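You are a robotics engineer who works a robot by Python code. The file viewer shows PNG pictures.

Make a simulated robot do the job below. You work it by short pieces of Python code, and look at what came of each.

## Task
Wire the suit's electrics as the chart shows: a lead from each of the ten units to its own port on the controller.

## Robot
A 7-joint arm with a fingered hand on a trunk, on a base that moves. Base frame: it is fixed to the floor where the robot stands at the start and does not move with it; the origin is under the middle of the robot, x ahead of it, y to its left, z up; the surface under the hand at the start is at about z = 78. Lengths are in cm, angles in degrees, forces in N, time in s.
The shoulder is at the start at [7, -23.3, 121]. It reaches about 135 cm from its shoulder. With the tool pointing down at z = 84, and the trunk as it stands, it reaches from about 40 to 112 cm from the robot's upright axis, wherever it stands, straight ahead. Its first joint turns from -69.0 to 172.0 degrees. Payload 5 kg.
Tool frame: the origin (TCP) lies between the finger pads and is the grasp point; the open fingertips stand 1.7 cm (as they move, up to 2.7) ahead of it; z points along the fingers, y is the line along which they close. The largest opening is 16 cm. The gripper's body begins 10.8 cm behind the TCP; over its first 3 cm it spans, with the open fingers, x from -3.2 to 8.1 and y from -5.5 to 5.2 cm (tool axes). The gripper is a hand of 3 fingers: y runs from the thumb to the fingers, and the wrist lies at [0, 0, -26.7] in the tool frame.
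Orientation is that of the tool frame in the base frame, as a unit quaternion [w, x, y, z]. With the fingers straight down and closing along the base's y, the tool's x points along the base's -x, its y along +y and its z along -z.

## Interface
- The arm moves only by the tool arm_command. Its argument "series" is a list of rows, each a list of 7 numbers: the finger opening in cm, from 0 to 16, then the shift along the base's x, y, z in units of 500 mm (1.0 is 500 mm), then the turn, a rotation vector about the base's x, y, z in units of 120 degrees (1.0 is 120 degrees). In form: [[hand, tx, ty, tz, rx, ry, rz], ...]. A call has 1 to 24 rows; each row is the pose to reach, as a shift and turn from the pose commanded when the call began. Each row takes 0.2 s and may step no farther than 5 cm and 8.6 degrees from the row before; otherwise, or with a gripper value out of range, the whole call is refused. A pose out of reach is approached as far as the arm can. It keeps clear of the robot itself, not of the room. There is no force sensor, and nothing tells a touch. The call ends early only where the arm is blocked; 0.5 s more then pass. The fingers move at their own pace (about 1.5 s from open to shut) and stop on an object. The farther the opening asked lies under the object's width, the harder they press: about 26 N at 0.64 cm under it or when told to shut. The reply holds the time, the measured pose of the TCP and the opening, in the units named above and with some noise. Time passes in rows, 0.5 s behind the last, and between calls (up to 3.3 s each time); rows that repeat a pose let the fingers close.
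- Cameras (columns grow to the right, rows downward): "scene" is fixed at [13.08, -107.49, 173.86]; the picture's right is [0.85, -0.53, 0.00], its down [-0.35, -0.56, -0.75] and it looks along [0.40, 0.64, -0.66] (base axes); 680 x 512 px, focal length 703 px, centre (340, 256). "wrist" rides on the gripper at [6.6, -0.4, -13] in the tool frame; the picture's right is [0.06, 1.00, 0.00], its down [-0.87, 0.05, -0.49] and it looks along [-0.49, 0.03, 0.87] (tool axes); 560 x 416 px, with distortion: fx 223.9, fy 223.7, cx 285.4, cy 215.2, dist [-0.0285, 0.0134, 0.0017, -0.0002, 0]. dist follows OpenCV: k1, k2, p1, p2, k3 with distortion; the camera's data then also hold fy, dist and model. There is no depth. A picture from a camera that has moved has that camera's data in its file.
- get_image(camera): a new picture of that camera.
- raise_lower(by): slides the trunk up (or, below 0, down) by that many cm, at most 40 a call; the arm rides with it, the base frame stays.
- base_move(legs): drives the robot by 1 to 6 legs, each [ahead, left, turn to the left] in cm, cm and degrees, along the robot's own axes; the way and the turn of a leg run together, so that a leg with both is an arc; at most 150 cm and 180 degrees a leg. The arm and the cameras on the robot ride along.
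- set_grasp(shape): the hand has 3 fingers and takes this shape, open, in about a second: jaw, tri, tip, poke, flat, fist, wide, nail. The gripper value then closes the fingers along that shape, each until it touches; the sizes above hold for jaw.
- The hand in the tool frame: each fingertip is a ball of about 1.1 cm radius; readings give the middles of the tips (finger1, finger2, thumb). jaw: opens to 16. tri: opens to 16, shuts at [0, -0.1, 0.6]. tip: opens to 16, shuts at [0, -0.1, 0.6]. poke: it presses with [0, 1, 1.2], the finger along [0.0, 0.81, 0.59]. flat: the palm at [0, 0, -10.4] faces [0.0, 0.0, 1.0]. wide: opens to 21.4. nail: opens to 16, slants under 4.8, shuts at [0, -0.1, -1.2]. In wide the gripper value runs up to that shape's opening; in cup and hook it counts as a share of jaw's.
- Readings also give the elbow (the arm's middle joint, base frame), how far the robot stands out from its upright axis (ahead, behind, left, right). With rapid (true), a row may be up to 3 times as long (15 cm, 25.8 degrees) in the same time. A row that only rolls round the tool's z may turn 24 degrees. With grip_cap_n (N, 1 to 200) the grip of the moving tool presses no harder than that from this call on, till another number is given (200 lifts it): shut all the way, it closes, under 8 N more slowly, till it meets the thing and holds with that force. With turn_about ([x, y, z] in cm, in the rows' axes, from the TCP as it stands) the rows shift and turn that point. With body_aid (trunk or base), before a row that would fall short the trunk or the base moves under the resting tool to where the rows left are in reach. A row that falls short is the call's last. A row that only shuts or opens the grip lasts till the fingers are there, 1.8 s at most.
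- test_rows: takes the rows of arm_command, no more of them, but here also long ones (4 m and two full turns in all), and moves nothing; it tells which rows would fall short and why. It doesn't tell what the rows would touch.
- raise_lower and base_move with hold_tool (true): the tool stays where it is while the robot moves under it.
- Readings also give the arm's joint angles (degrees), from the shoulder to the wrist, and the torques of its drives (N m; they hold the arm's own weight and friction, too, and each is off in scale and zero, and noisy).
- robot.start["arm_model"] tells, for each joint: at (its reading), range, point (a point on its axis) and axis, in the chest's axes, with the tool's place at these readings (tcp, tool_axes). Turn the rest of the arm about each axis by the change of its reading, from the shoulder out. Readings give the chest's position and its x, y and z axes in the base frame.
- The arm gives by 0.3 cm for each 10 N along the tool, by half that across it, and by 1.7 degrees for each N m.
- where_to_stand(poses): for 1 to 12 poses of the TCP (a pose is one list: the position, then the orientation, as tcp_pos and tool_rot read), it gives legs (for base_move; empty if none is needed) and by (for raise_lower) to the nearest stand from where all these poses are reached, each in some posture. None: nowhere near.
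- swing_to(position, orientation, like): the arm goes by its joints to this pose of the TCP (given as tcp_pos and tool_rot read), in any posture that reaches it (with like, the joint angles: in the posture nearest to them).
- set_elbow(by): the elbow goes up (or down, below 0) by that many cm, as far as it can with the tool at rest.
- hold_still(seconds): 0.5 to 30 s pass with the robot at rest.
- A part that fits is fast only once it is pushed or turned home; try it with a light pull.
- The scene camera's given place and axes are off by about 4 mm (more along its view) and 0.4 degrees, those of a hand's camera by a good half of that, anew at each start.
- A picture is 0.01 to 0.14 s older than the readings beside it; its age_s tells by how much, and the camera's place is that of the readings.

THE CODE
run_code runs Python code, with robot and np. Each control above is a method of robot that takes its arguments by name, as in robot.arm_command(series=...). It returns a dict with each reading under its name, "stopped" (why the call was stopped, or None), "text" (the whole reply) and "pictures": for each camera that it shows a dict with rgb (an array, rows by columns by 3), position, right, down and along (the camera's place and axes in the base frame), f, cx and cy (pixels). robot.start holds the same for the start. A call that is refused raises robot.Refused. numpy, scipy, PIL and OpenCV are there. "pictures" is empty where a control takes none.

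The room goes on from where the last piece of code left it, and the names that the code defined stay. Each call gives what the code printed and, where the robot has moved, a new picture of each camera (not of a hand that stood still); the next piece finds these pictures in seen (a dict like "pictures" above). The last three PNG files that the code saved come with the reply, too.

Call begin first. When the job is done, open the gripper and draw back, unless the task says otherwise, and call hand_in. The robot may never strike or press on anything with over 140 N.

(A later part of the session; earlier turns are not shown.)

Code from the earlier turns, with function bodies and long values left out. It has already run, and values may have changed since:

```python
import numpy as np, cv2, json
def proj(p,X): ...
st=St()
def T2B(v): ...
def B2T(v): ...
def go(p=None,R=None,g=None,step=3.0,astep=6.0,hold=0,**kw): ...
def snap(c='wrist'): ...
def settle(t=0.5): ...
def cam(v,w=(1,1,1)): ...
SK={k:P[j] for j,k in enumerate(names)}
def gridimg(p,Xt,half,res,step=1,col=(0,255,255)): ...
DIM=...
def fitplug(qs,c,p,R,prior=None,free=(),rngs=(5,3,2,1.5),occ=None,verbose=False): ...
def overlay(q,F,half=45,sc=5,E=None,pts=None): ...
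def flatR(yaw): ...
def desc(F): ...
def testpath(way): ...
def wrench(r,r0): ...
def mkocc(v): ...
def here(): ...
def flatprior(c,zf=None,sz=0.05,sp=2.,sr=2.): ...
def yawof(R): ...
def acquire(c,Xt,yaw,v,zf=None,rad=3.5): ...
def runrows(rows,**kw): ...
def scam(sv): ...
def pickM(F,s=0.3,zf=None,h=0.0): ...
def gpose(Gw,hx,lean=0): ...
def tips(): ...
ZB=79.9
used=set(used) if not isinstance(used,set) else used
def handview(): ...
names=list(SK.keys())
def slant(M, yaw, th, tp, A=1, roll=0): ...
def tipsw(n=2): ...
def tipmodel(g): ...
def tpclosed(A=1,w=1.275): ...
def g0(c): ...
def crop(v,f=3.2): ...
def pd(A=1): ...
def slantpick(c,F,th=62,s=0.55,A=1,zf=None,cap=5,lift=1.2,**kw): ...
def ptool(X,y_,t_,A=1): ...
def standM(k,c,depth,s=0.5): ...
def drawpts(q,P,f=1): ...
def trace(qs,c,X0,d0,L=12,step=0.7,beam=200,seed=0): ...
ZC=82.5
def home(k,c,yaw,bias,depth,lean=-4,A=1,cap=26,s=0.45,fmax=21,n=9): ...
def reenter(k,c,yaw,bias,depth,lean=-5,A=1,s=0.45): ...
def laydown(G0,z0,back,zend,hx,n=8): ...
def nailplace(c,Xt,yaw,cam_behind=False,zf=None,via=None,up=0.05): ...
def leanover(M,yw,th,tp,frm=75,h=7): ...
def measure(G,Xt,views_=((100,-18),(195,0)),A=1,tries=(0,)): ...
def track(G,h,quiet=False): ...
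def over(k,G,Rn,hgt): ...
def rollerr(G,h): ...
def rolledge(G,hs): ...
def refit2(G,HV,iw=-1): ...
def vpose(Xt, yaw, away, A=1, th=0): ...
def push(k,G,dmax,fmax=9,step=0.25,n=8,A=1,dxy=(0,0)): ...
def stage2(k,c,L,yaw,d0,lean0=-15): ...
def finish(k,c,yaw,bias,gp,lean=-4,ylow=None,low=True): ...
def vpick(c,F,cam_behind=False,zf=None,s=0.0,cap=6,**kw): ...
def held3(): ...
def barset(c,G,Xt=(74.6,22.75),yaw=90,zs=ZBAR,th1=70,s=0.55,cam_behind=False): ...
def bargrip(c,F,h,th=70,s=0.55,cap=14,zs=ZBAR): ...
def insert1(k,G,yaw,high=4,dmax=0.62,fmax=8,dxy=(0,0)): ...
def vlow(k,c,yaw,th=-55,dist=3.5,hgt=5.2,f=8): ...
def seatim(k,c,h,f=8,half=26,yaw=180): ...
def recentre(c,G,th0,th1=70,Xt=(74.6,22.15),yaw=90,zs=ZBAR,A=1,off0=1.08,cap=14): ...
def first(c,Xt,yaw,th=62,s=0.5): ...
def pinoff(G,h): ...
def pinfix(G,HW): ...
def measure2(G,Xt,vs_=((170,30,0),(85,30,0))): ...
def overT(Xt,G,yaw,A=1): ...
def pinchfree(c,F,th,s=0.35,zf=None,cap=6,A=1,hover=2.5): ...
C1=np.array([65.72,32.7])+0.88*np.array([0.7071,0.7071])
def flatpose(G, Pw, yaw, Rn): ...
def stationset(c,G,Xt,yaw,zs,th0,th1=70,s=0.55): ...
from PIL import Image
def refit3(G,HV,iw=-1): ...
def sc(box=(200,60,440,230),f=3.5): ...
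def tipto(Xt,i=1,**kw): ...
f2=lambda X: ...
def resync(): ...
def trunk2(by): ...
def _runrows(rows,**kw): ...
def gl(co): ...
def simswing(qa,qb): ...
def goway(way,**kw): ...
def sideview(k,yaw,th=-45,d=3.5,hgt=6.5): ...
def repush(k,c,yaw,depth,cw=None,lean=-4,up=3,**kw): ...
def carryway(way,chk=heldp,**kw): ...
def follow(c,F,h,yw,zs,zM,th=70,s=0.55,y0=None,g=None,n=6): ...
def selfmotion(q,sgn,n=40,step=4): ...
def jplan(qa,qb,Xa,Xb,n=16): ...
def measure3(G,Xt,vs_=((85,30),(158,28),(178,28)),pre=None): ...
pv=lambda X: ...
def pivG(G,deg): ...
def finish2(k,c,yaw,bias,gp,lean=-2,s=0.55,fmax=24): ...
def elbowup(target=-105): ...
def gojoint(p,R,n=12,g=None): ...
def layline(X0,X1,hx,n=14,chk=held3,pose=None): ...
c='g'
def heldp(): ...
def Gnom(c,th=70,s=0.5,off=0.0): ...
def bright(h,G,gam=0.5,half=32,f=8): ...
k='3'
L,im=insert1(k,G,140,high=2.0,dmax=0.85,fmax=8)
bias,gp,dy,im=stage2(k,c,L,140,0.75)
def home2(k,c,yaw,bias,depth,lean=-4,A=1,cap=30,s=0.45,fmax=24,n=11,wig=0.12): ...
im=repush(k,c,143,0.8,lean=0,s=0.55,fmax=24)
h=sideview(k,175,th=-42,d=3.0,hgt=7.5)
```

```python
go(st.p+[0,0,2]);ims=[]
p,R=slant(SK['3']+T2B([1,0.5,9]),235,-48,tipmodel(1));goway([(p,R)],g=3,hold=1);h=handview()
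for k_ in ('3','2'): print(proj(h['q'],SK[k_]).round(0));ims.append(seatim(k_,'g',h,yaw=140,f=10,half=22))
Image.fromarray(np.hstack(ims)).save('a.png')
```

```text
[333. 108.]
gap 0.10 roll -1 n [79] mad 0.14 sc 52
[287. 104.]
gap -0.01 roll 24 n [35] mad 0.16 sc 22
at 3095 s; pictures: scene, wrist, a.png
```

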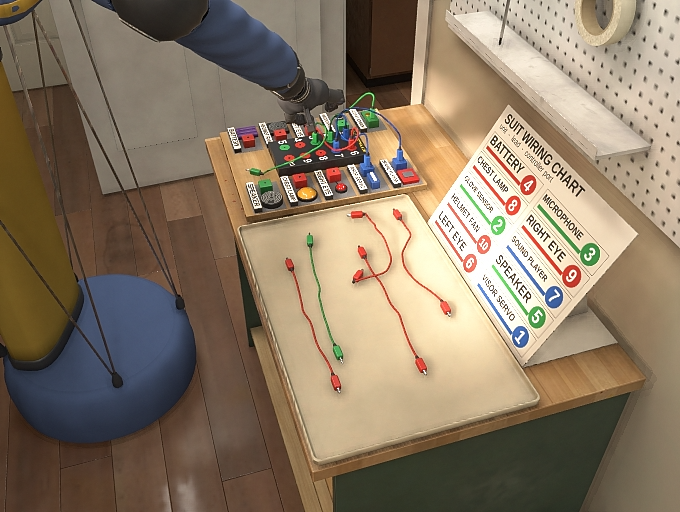

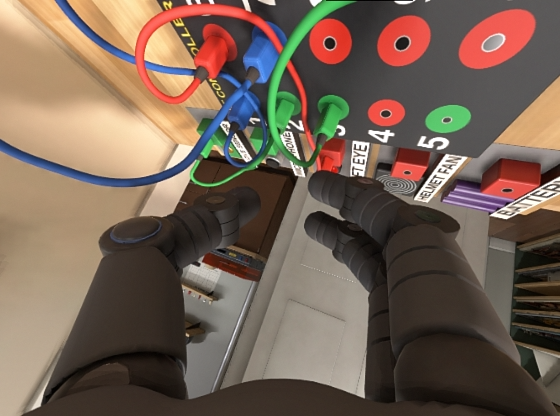

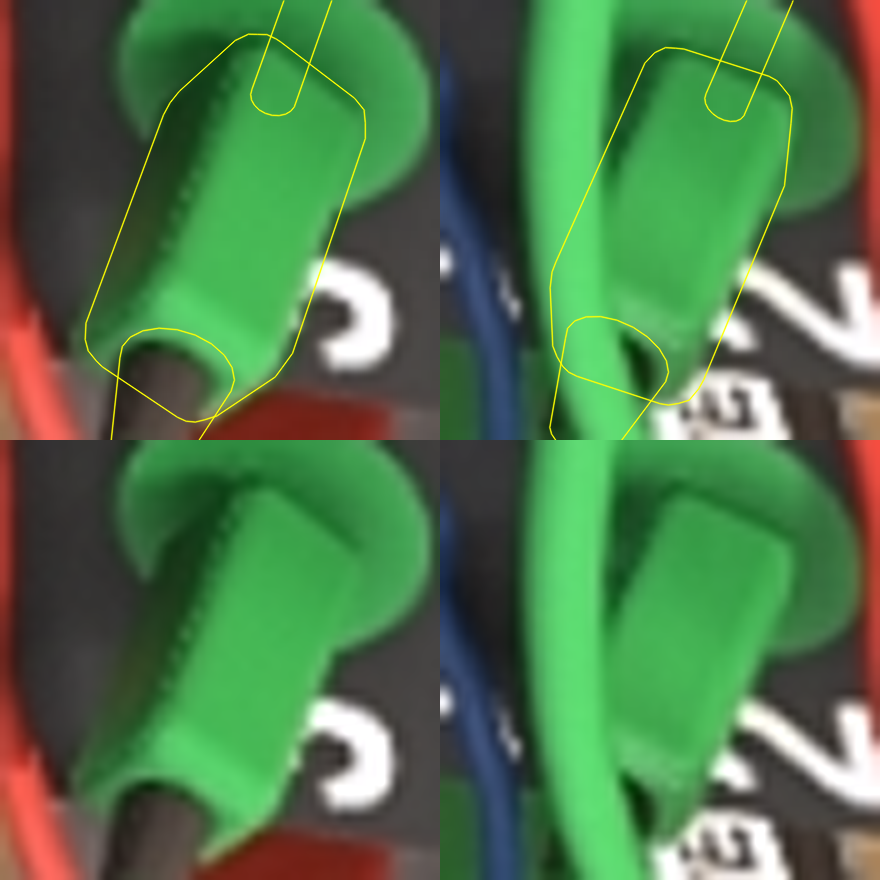

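```python
go(st.p+[0,0,2]);goway([ptool([73,42,92],170,-10)])
im=repush(k,c,153,1.3,lean=3,s=0.75,fmax=28,up=2.5);Image.fromarray(im).save('b.png')
go(st.p+[0,0,2]);h=sideview(k,175,th=-42,d=3.0,hgt=7.5);Image.fromarray(seatim(k,c,h,yaw=140,f=10,half=22)).save('a.png')
```

```text
[[1.5, -0.14, 0.06], [-1.57, 1.5, 0.66], [-0.04, -1.16, 0.28]] 3.09 grip F [-1. -5. -0.]
0.3/-0.08/3N(0,-4) 0.6/0.02/7N(-1,-4) 0.9/0.16/15N(-3,-8) 1.2/0.32/18N(-4,-8) 1.5/0.41/21N(-5,-9) 1.8/0.69/21N(-3,-8) pd 3.01
gap 0.10 roll 15 n [54] mad 0.14 sc 42
at 3127 s; pictures: scene, wrist, b.png, a.png
```

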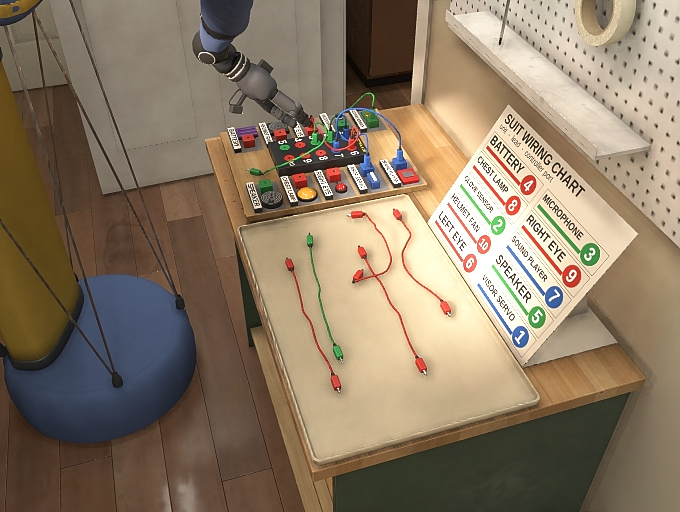

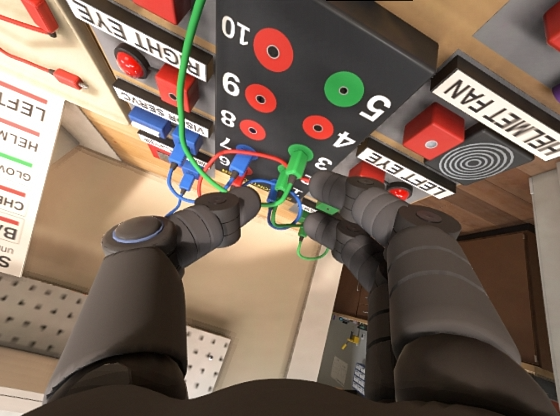

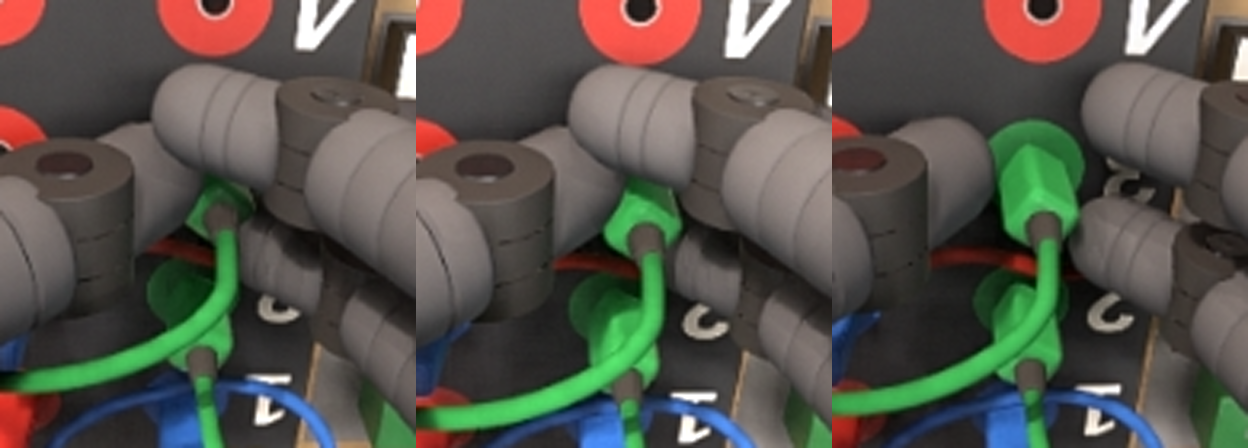

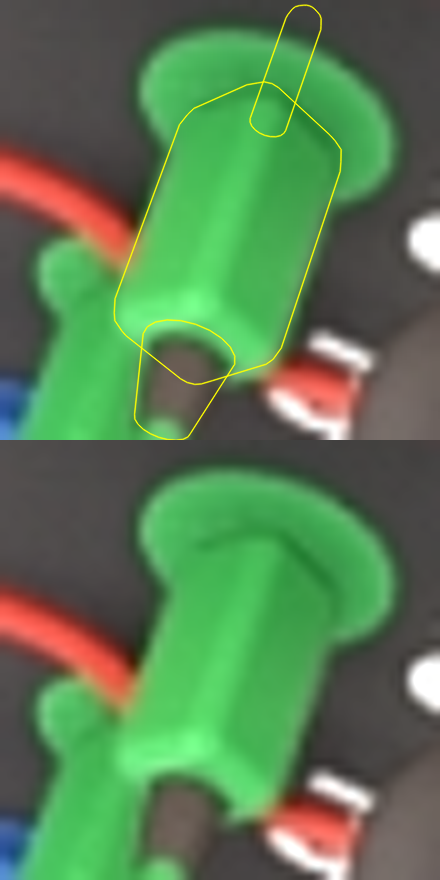

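```python
print(C1)
go(st.p+[0,0,3]);goway([ptool([68,38,93],165,-10),gpose(T2B([64.5,35.5,89]),170)],g=2.2,hold=1);v=here();print(st.last['joint angles'])
F=acquire(c,np.array([61,36.]),165,v,zf=ZB);Image.fromarray(overlay(cam(v),F,45,6)).save('a.png')
yw=yawof(F['R'])%360;print([testpath([slant(pickM(F,0.5,ZB)+[0,0,3],yw,t_,tipmodel(1.6)),slant(pickM(F,0.5,ZB),yw,t_,tipmodel(1.6))]) for t_ in (30,38)])
```

```text
[66.342 33.322]
[78.3, 25.2, -111.9, 111.5, -65.9, -19.4, 74.3]
c [60.789 35.707 80.548] yaw 139.3 pitch -0.2 roll 2.8 n [123] mad 0.09
[True, True]
at 3132 s; pictures: scene, wrist, a.png
```

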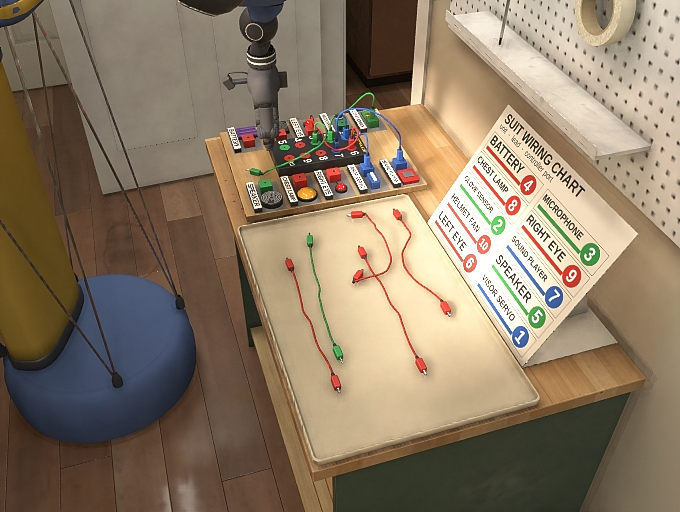

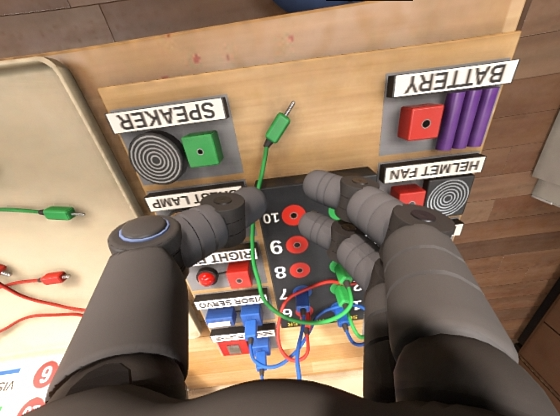

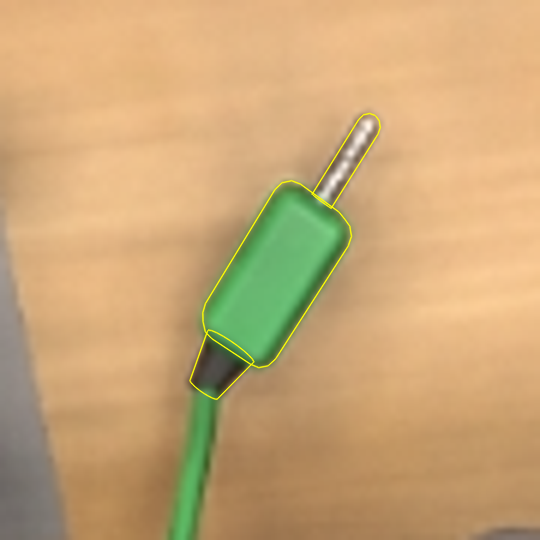

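```python
def boxes(skip=()):
    B=[('ctrl',[65.72,32.7,79],[87.7,44.65,82.5]),('board',[56,20,77],[99,58,79.9]),('tray',[53,-41,77],[92.5,18.8,78.51])]
    for i in range(5):
        x=58.6+8*i;B+=[('bar%d'%x,[x-0.95,21.2,79],[x+0.95,30.6,81.1]),('farbar%d'%x,[x-0.95,46.6,79],[x+0.95,56,81.1])]
    for k_ in names:
        X=B2T(SK[k_])
        if not k_.isdigit(): B.append(('blk_'+k_,[X[0]-1.2,X[1]-1.2,79],[X[0]+1.2,X[1]+1.2,82.1]))
        if k_ in used and k_ not in skip: B+=[('plug_'+k_,X+[-0.72,-0.8,0],X+[0.72,0.8,2.6]),('rel_'+k_,X+[-0.35,-0.35,0],X+[0.35,0.35,3.5])]
    B+=[('spk',[59.6,22,79],[63.8,26.2,81.1]),('lamp',[68,22.4,79],[71.4,25.8,81.8]),('servo',[84.6,21.5,79],[86.8,26,82.3]),('batt',[60,50.5,79],[65,56,81.8])]
    return B
def clear(p,R,tp,skip=(),n=3,tipsfree=True):
    caps=[]
    for i,t in enumerate(np.array(tp)):
        sg=-1 if i==2 else 1;j1=t+[0,sg*1.7,-1.9];j2=j1+[0,sg*2.2,-3.8];j3=np.array([t[0],sg*4.0,-10]);nm=('f1','f2','th')[i]
        caps+=[(nm+'tip',t,j1,1.1),(nm+'j',j1,j1,1.35),(nm+'mid',j1,j2,1.2),(nm+'prox',j2,j3,1.5)]
    caps+=[('palm',np.array([0,-2,-14.]),np.array([0,2,-14.]),3.6),('cam',np.array([6.8,-0.4,-13.5]),np.array([7,-0.4,-15.]),1.6),('wrist',np.array([0,0,-18.]),np.array([0,0,-27.]),4.5)]
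    out=[]
    for nm,a,b,r in caps:
        P=B2T(p+(a+(b-a)*np.linspace(0,1,7)[:,None])@R.T)
        for bn,lo,hi in boxes(skip):
            if tipsfree and 'tip' in nm and bn in('board','tray'): continue
            out.append((round(float(np.linalg.norm(np.maximum(0,np.maximum(np.array(lo)-P,P-np.array(hi))),axis=1).min()-r),2),nm,bn))
    return sorted(out)[:n]
for t_ in (20,28,35,42):
    tp_=tipmodel(g0(c)+0.65);print(t_,clear(*slant(pickM(F,0.5,ZB),yw,t_,tp_),tp_))
tp_=tpclosed()
for d_ in (0,0.2,0.4):
    X_=np.array([65.72,32.7])+d_*0.707;print(d_,clear(*slant(T2B([*X_,ZC+0.58]),45,70,tp_),tp_))
```

```text
20 [(0.52, 'thj', 'bar58'), (0.67, 'thmid', 'bar58'), (0.71, 'thmid', 'blk_speaker')]
28 [(0.31, 'thmid', 'blk_speaker'), (0.32, 'thj', 'bar58'), (0.47, 'thmid', 'bar58')]
35 [(-0.08, 'thmid', 'blk_speaker'), (0.15, 'thj', 'bar58'), (0.3, 'thmid', 'bar58')]
42 [(-0.46, 'thmid', 'blk_speaker'), (-0.01, 'thj', 'bar58'), (0.14, 'thmid', 'bar58')]
0 [(0.17, 'f2tip', 'ctrl'), (0.17, 'thtip', 'ctrl'), (1.1, 'f2tip', 'bar66')]
0.2 [(0.05, 'f2tip', 'ctrl'), (0.05, 'thtip', 'ctrl'), (1.17, 'f2tip', 'bar66')]
0.4 [(-0.07, 'f2tip', 'ctrl'), (-0.07, 'thtip', 'ctrl'), (1.24, 'f2tip', 'bar66')]
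at 3132 s; pictures: none, as the robot has not moved
```

```python
goway([slant(pickM(F,0.4,ZB)+[0,0,6],yw,31,tipmodel(1.6))])
G,L=slantpick(c,F,th=31,s=0.4,zf=ZB,cap=6);Image.fromarray(np.hstack([crop(v) for v in L])).save('a.png');print(pd())
```

```text
c [60.911 35.679 80.543] yaw 139.4 pitch -0.0 roll 0.3 n [100] mad 0.04
F [-4.  -2.5 16.6] h [2.27 1.15 1.28] [[1.51, 1.32, 0.53], [-1.46, 1.75, 0.6], [0.04, -1.07, 0.07]] 3.24
[[1.53, 0.88, 0.73], [-1.58, 1.14, 0.72], [0.02, -1.11, 0.49]] 2.77
2.770451226785991
at 3142 s; pictures: scene, wrist, a.png
```

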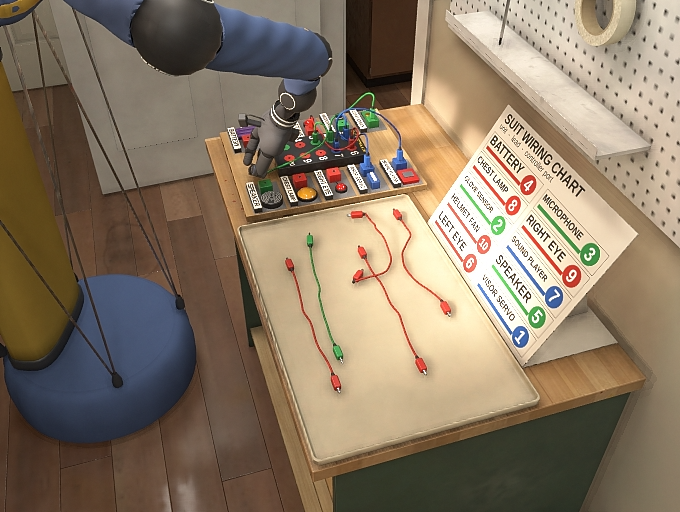

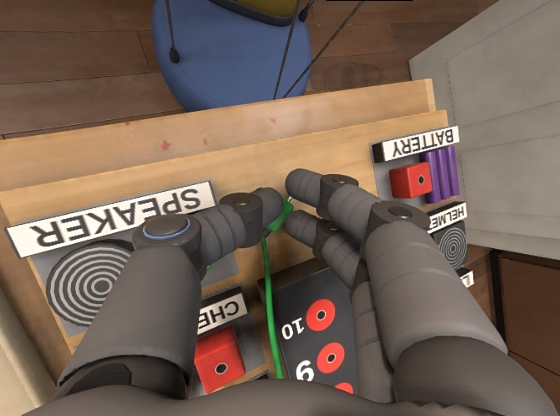

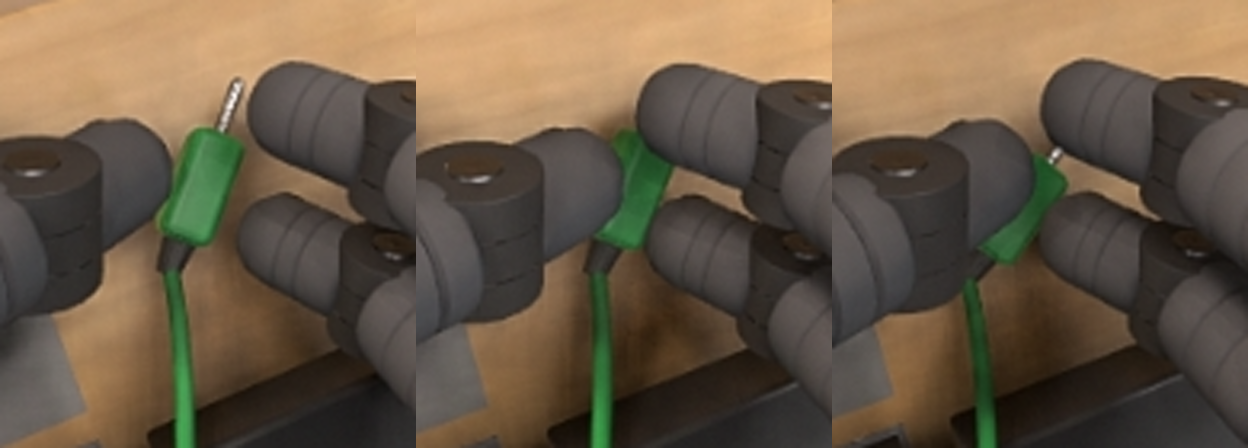

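```python
go(g=2.2,hold=1);go(st.p+[0,0,2]);goway([gpose(T2B([62.5,35,86]),150)],hold=1);v=here()
F=acquire(c,np.array([60.8,35.7]),130,v,zf=ZB);Image.fromarray(overlay(cam(v),F,60,5)).save('a.png')
yw=yawof(F['R'])%360
for t_ in (0,20,28,35):
    tp_=tipmodel(g0(c)+0.65);print(t_,clear(*slant(pickM(F,0.5,ZB),yw,t_,tp_),tp_))
```

```text
c [61.309 35.406 80.556] yaw 127.5 pitch -0.5 roll 1.9 n [130] mad 0.05
0 [(0.37, 'f2j', 'ctrl'), (0.52, 'f2mid', 'ctrl'), (0.62, 'f2tip', 'ctrl')]
20 [(-0.0, 'f2j', 'ctrl'), (0.15, 'f2mid', 'ctrl'), (0.25, 'f2tip', 'ctrl')]
28 [(-0.17, 'f2j', 'ctrl'), (-0.02, 'f2mid', 'ctrl'), (0.08, 'f2tip', 'ctrl')]
35 [(-0.33, 'f2j', 'ctrl'), (-0.18, 'f2mid', 'ctrl'), (-0.08, 'f2tip', 'ctrl')]
at 3146 s; pictures: scene, wrist, a.png
```

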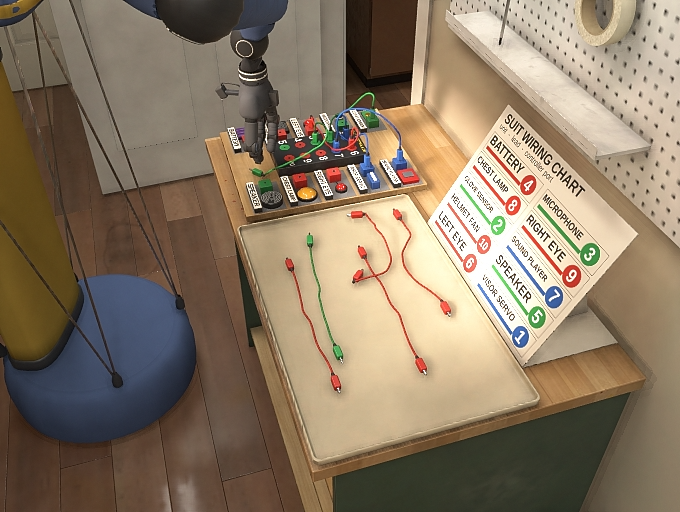

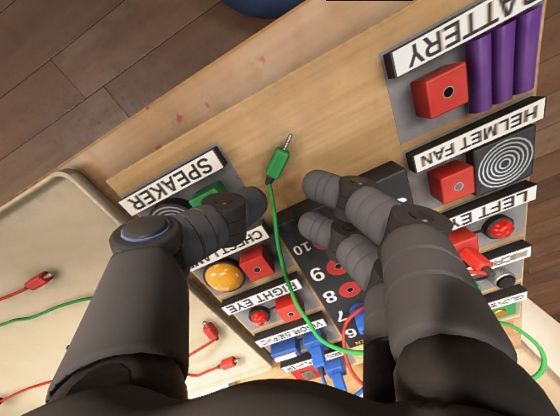

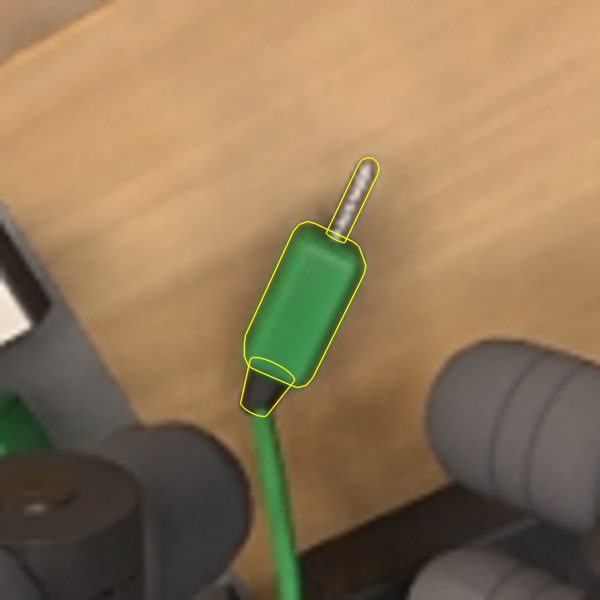

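```python
tp_=tipmodel(g0(c)+0.65);res=[]
for x_ in (57.5,58.5,59.5):
    for y_ in (37,39,41,43):
        for yaw_ in (130,155,180):
            a_=np.array([np.cos(np.radians(yaw_)),np.sin(np.radians(yaw_))]);M=T2B([*(np.array([x_,y_])-0.45*a_),ZB+1.0])
            res.append((x_,y_,yaw_,[clear(*slant(M,yaw_,t_,tp_),tp_,n=1)[0][0] for t_ in (35,45,55)]))
for r_ in sorted(res,key=lambda r_:-r_[3][1])[:14]: print(r_)
```

```text
(57.5, 37, 130, [0.81, 0.52, 0.2])
(57.5, 37, 180, [0.81, 0.52, 0.11])
(57.5, 39, 130, [0.81, 0.52, 0.2])
(57.5, 39, 155, [0.81, 0.52, 0.12])
(57.5, 39, 180, [0.81, 0.52, 0.2])
(57.5, 41, 130, [0.81, 0.52, 0.2])
(57.5, 41, 155, [0.81, 0.52, 0.2])
(57.5, 41, 180, [0.81, 0.52, 0.2])
(57.5, 43, 130, [0.81, 0.52, 0.2])
(57.5, 43, 155, [0.49, 0.52, 0.2])
(58.5, 37, 130, [0.81, 0.52, -0.07])
(58.5, 37, 180, [0.81, 0.52, 0.2])
(58.5, 39, 130, [0.81, 0.52, 0.2])
(58.5, 39, 155, [0.81, 0.52, 0.11])
at 3146 s; pictures: none, as the robot has not moved
```

```python
tp_=tipmodel(1.9);print(clear(*gpose(pickM(F,0,ZB),yw),tp_))
G,L=vpick(c,F,zf=ZB);assert held3()
carryway([gpose(T2B([58.7,39,ZB+2.3]),150)],chk=held3,step=0.8);go(*gpose(T2B([58.7,39,ZB+1.05]),150),step=0.4,hold=1);go(g=2.0,hold=3);go(st.p+T2B([1.5,-0.8,4]),step=1,hold=1);v=here()
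F=acquire(c,np.array([58.7,39]),150,v,zf=ZB);Image.fromarray(overlay(cam(v),F,60,5)).save('a.png')
yw=yawof(F['R'])%360
for t_ in (40,48,55):
    tp_=tipmodel(g0(c)+0.65);print(t_,clear(*slant(pickM(F,0.5,ZB),yw,t_,tp_),tp_),testpath([slant(pickM(F,0.5,ZB)+[0,0,3],yw,t_,tp_),slant(pickM(F,0.5,ZB),yw,t_,tp_)]))
```

```text
[(-0.57, 'f2j', 'ctrl'), (-0.42, 'f2mid', 'ctrl'), (-0.32, 'f2tip', 'ctrl')]
c [61.318 35.409 80.533] yaw 128.1 pitch -0.0 roll -0.5 n [135] mad 0.03
Fz 14.5 [[1.55, 1.49, 0.57], [-1.51, 1.27, 0.55], [-0.02, -1.56, 0.52]]
[[1.48, 1.03, 0.48], [-1.51, 1.24, 0.54], [0.04, -1.19, 0.3]]
c [59.138 39.394 80.532] yaw 146.9 pitch -0.6 roll 0.8 n [136] mad 0.05
40 [(0.77, 'thj', 'board'), (0.92, 'thmid', 'board'), (1.41, 'thprox', 'blk_speaker')] True
48 [(0.53, 'thj', 'board'), (0.68, 'thmid', 'board'), (0.73, 'thprox', 'blk_speaker')] True
55 [(0.2, 'thprox', 'blk_speaker'), (0.3, 'thj', 'board'), (0.45, 'thmid', 'board')] True
at 3161 s; pictures: scene, wrist, a.png
```

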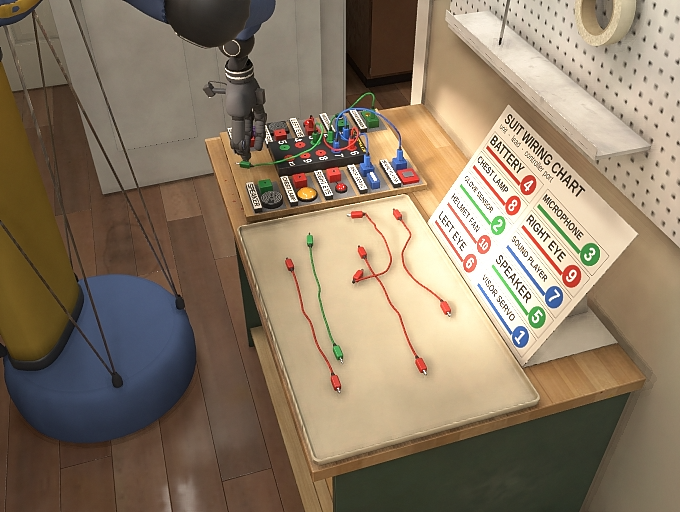

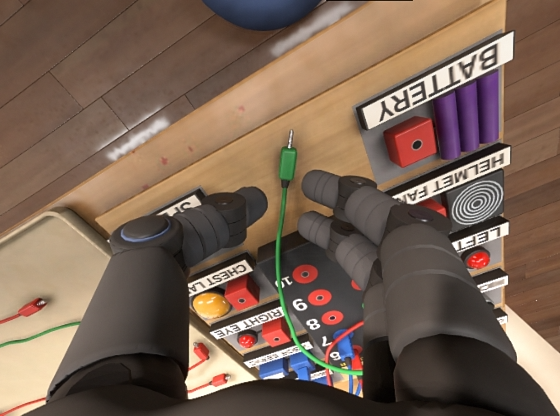

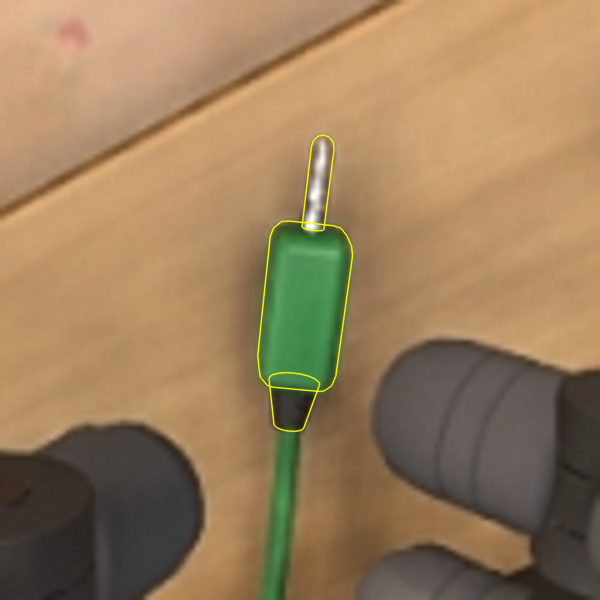

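```python
goway([slant(pickM(F,0.5,ZB)+[0,0,5],yw,48,tipmodel(1.6))])
G,L=slantpick(c,F,th=48,s=0.5,zf=ZB,cap=6);Image.fromarray(np.hstack([crop(v) for v in L])).save('a.png');print(pd(),st.last['joint angles'])
```

```text
c [59.172 39.399 80.542] yaw 146.7 pitch 0.2 roll -0.1 n [96] mad 0.03
F [-3.4 -4.3 14.9] h [2.63 1.09 1.18] [[1.43, 0.76, 0.48], [-1.49, 1.59, 0.65], [-0.04, -0.93, 0.21]] 2.94
[[1.49, 0.8, 0.5], [-1.56, 1.37, 0.52], [0.0, -1.41, 0.46]] 3.19
3.1883538072177626 [69.0, 22.8, -112.3, 83.2, -63.9, 31.8, 46.0]
at 3171 s; pictures: scene, wrist, a.png
```

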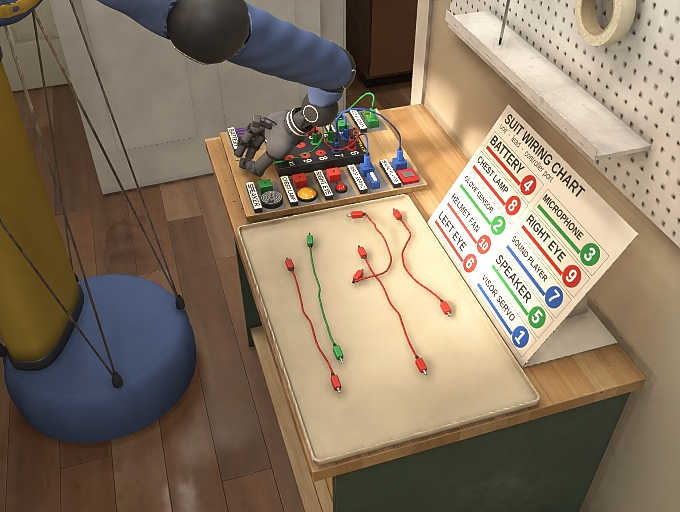

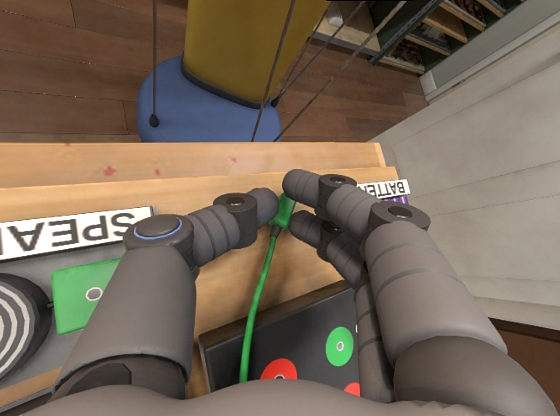

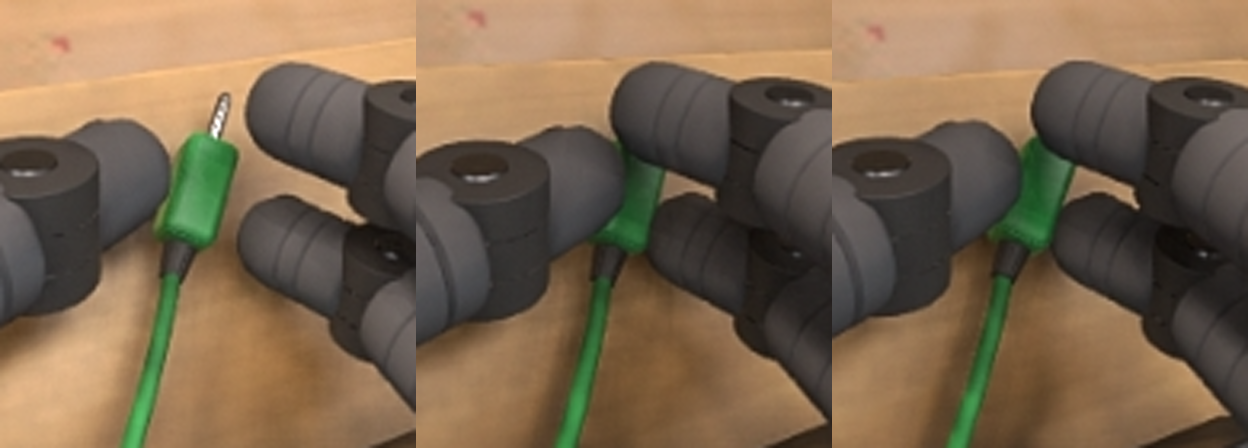

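```python
tpn=np.array(tips());XC=(65.72+0.08,32.7+0.08)
way=[slant(T2B([60,38,85.5]),135,45,tpn),slant(T2B([62.5,35,86.5]),90,45,tpn),slant(T2B([*XC,86.8]),45,48,tpn)]
print(testpath(way+[slant(T2B([*XC,83.5]),45,48,tpn),slant(T2B([*XC,83]),45,70,tpn)]))
carryway(way,step=1.2);v=here();print(tips(),st.last['joint angles']);Image.fromarray(np.hstack([crop(v,4),sc((220,100,380,240),4)])).save('a.png')
```

```text
True
Traceback (most recent call last):
  File "code377", line 4, in <module>
    carryway(way,step=1.2);v=here();print(tips(),st.last['joint angles']);Image.fromarray(np.hstack([crop(v,4),sc((220,100,380,240),4)])).save('a.png')
    ~~~~~~~~^^^^^^^^^^^^^^
  File "code330", line 3, in carryway
    assert testpath([w_]);carry2(*w_,chk=chk,**kw)
                          ~~~~~~^^^^^^^^^^^^^^^^^^
  File "code127", line 8, in carry2
    if not chk(): raise RuntimeError('lost the plug at %s %s'%(B2T(st.p),tips()))
                  ^^^^^^^^^^^^^^^^^^^^^^^^^^^^^^^^^^^^^^^^^^^^^^^^^^^^^^^^^^^^^^^
RuntimeError: lost the plug at [64.564 33.726 87.544] [[1.4, 0.49, 0.62], [-1.51, 0.6, 0.64], [0.04, -0.74, 0.4]]
at 3177 s; pictures: scene, wrist
```

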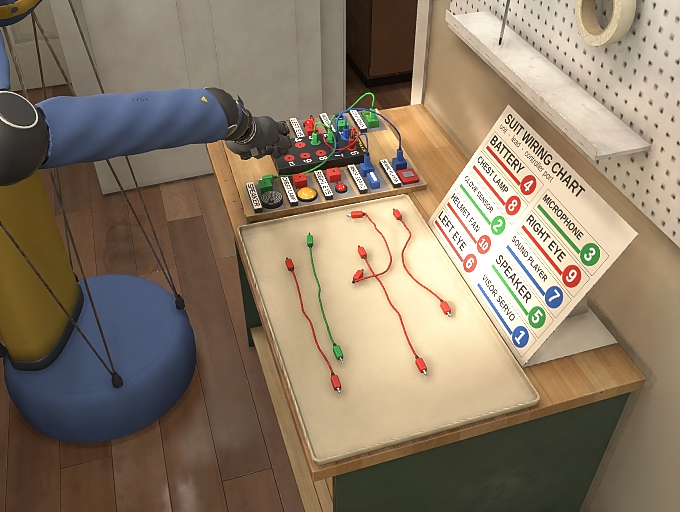

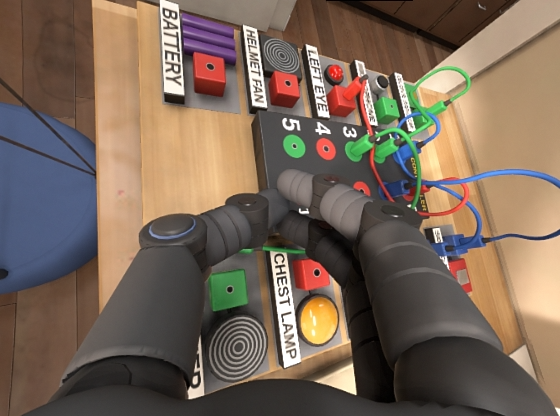

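```python
go(st.p+[0,0,3],g=3);goway([gpose(T2B([63,34,91]),110),gpose(T2B([64,33,89]),150)],g=4,hold=1);v=here();q=cam(v);s1=scam(snap('scene'));print(st.last['joint angles'])
Image.fromarray(np.hstack([gridimg(q,[63,33,80.6],(7,7),0.025,1),sc((230,130,342,242),5)])).save('a.png')
```

```text
[78.6, 27.7, -112.5, 112.4, -65.1, -20.0, 92.4]
Traceback (most recent call last):
  File "code378", line 2, in <module>
    Image.fromarray(np.hstack([gridimg(q,[63,33,80.6],(7,7),0.025,1),sc((230,130,342,242),5)])).save('a.png')
                    ~~~~~~~~~^^^^^^^^^^^^^^^^^^^^^^^^^^^^^^^^^^^^^^^^^^^^^^^^^^^^^^^^^^^^^^^^^
ValueError: all the input array dimensions except for the concatenation axis must match exactly, but along dimension 0, the array at index 0 has size 561 and the array at index 1 has size 560
at 3184 s; pictures: scene, wrist
```

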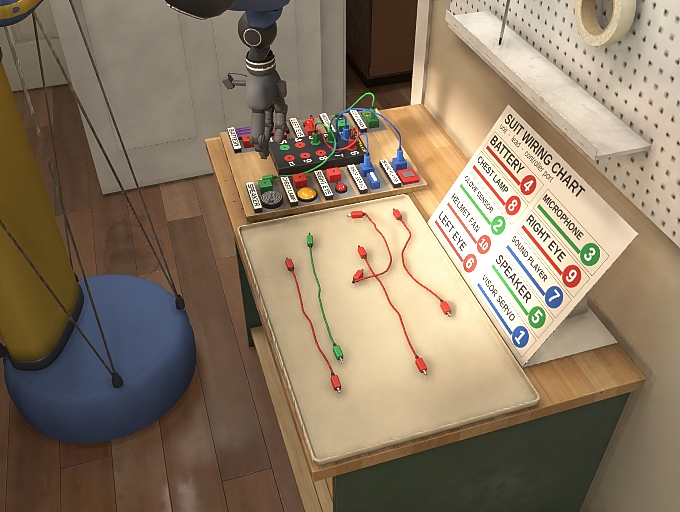

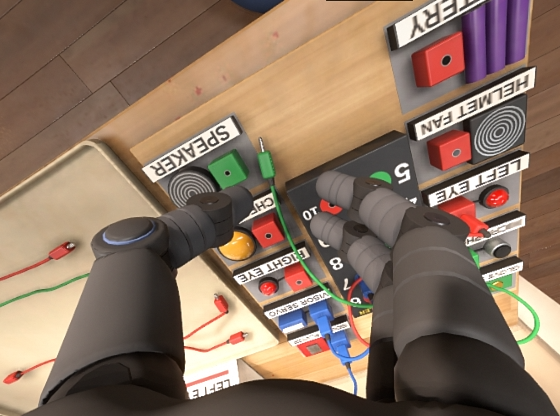

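```python
def hs(*ims):
    H=max(i.shape[0] for i in ims);return np.hstack([np.pad(i,((0,H-i.shape[0]),(0,0),(0,0))) for i in ims])
F=fitplug([q],c,T2B([62.8,32,80.6]),flatR(160),prior=flatprior(c,ZB,sz=0.1,sp=6,sr=20),rngs=(9,6,4,3,2,1.5),occ=[mkocc(v)]);print(desc(F))
X0=F['p']-F['R'][:,2]*2.05;P=trace([q,s1],c,X0,T2B([1,-0.1,0.2]),L=20);print(B2T(P[::2]).round(1))
Image.fromarray(hs(drawpts(q,P,2)[220:720,400:900],drawpts(s1,P,4)[450:800,980:1480],overlay(q,F,30,8))).save('a.png')
```

```text
c [63.153 31.996 80.515] yaw 165.8 pitch -8.6 roll 2.5 n [106] mad 0.08
[[65.  31.6 80.9]
 [66.3 31.3 81.4]
 [67.6 31.  81.6]
 [69.  30.7 81.8]
 [70.3 30.6 82. ]
 [71.7 30.4 82.1]
 [73.1 30.4 82.3]
 [74.4 30.5 82.7]
 [75.7 30.7 83.2]
 [76.9 31.1 83.8]
 [78.1 31.6 84.4]
 [79.  32.3 85.2]
 [79.5 33.4 85.9]
 [79.4 34.4 86.9]
 [79.  35.5 87.7]]
at 3184 s; pictures: a.png
```

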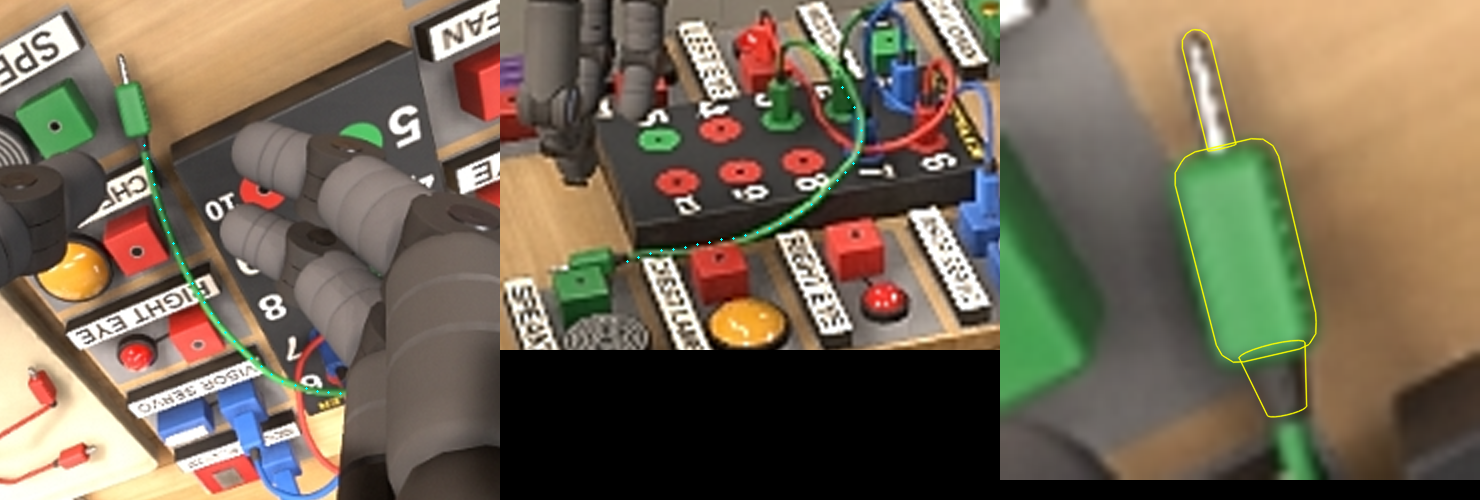

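```python
Xc=T2B([76.6,31.0,83.8]);pc,Rc=gpose(Xc,200);cl=clear(pc,Rc,tipmodel(1.4));print(cl,clear(pc,Rc,tipmodel(0)));assert cl[0][0]>0
goway([(pc+[0,0,8],Rc),(pc+[0,0,2],Rc)],g=1.5,hold=1);v=here();q=cam(v)
go(pc,step=0.6,hold=1);v1=here();print(B2T(tipsw(1)).round(1));Image.fromarray(hs(drawpts(q,P,3)[450:850,650:1050],crop(v1,4),sc((270,110,390,222),5))).save('a.png')
```

```text
[(0.27, 'f2tip', 'ctrl'), (0.37, 'f1tip', 'ctrl'), (0.63, 'thtip', 'blk_reye')] [(0.25, 'f2tip', 'ctrl'), (0.67, 'f1tip', 'ctrl'), (0.67, 'thtip', 'blk_reye')]
[[74.5 32.2 83.6]
 [77.3 33.2 83.7]
 [77.3 29.2 83.7]]
at 3190 s; pictures: scene, wrist, a.png
```

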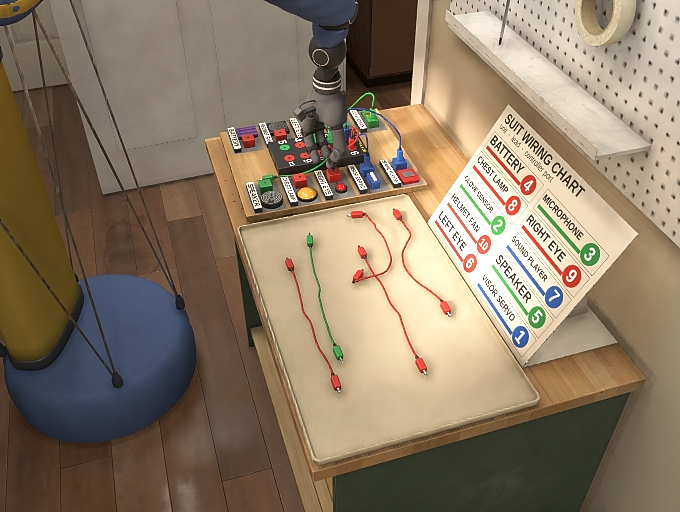

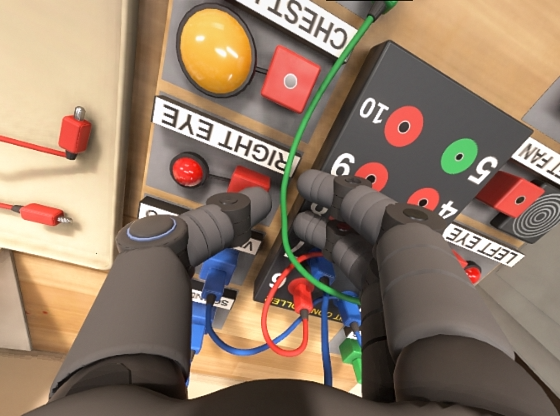

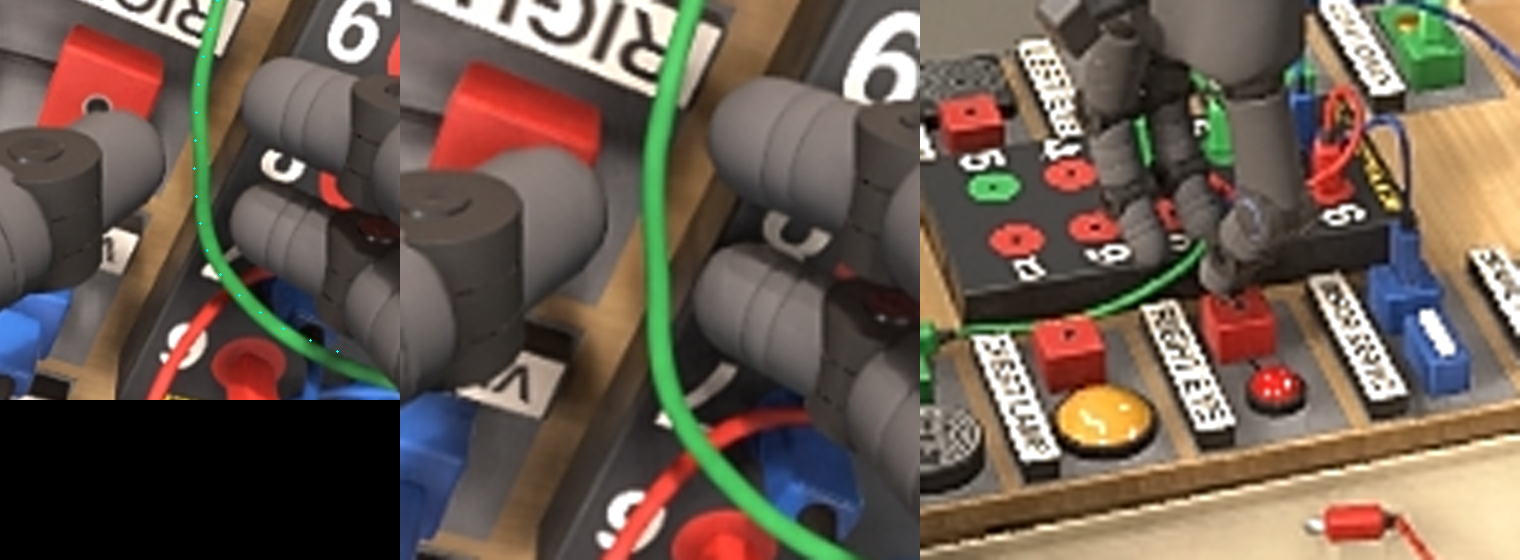

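```python
tp_=tpclosed()
for yaw_ in (135,):
  for t_ in (48,60,66,70):
    X_=np.array([62.9,47.5])+0.15*np.array([-0.707,0.707]);print(t_,clear(*slant(T2B([*X_,82.1+0.58]),yaw_,t_,tp_),tp_,n=5))
go(g=0,hold=5,grip_cap_n=4);print(tips())
go(st.p+T2B([-0.5,0.5,3]),step=0.6);go(*gpose(T2B([73,35,91]),195),step=0.8);go(*gpose(T2B([69.5,39,92]),185),step=0.8,hold=3);print(tips());v=here();s1=scam(snap('scene'))
Image.fromarray(sc((210,80,380,220),4)).save('a.png')
```

```text
48 [(0.06, 'f2tip', 'blk_battery'), (0.07, 'thtip', 'blk_battery'), (0.87, 'f2tip', 'batt'), (1.24, 'f2tip', 'farbar66'), (1.4, 'f1tip', 'blk_battery')]
60 [(0.06, 'f2tip', 'blk_battery'), (0.07, 'thtip', 'blk_battery'), (0.87, 'f2tip', 'batt'), (1.23, 'f2tip', 'farbar66'), (1.38, 'thprox', 'ctrl')]
66 [(0.06, 'f2tip', 'blk_battery'), (0.07, 'thtip', 'blk_battery'), (0.74, 'thprox', 'ctrl'), (0.87, 'f2tip', 'batt'), (1.2, 'f2tip', 'farbar66')]
70 [(0.06, 'f2tip', 'blk_battery'), (0.07, 'thtip', 'blk_battery'), (0.23, 'thprox', 'ctrl'), (0.87, 'f2tip', 'batt'), (1.18, 'f2tip', 'farbar66')]
[[1.59, 0.73, 0.78], [-1.49, 0.79, 0.69], [-0.01, -0.85, 0.6]]
[[1.51, 0.63, 0.71], [-1.49, 0.79, 0.69], [0.01, -0.78, 0.61]]
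at 3198 s; pictures: scene, wrist, a.png
```

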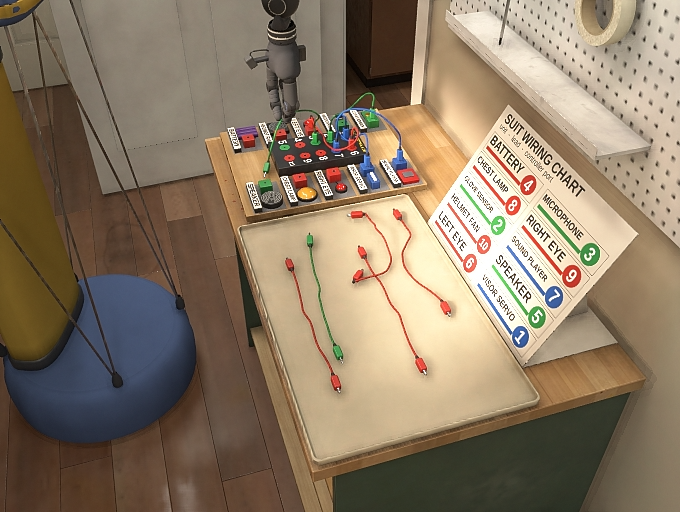

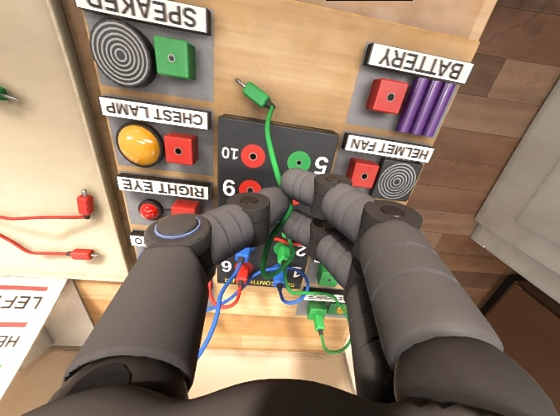

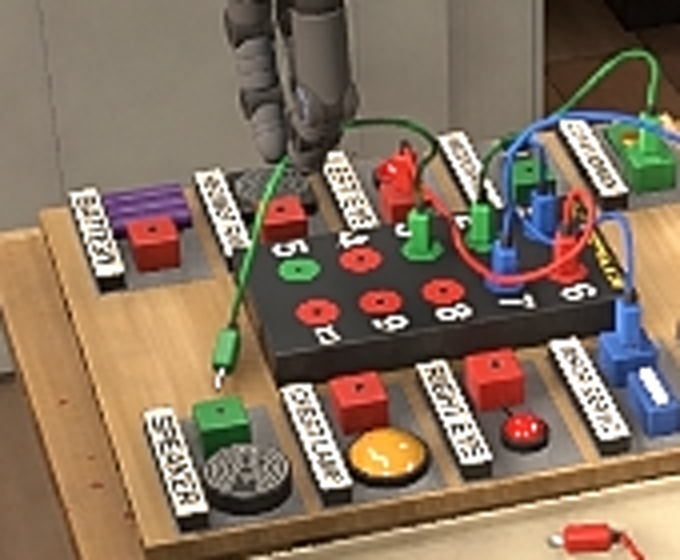

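```python
go(st.p+T2B([-0.5,0,2.2]),step=0.6);go(*gpose(T2B([67.3,40,94]),165),step=0.6,hold=4);settle(1);v=here();s1=scam(snap('scene'));print(tips())
Image.fromarray(sc((210,80,380,220),4)).save('a.png')
```

```text
[[1.51, 0.63, 0.71], [-1.49, 0.79, 0.69], [0.01, -0.78, 0.61]]
at 3203 s; pictures: scene, wrist, a.png
```

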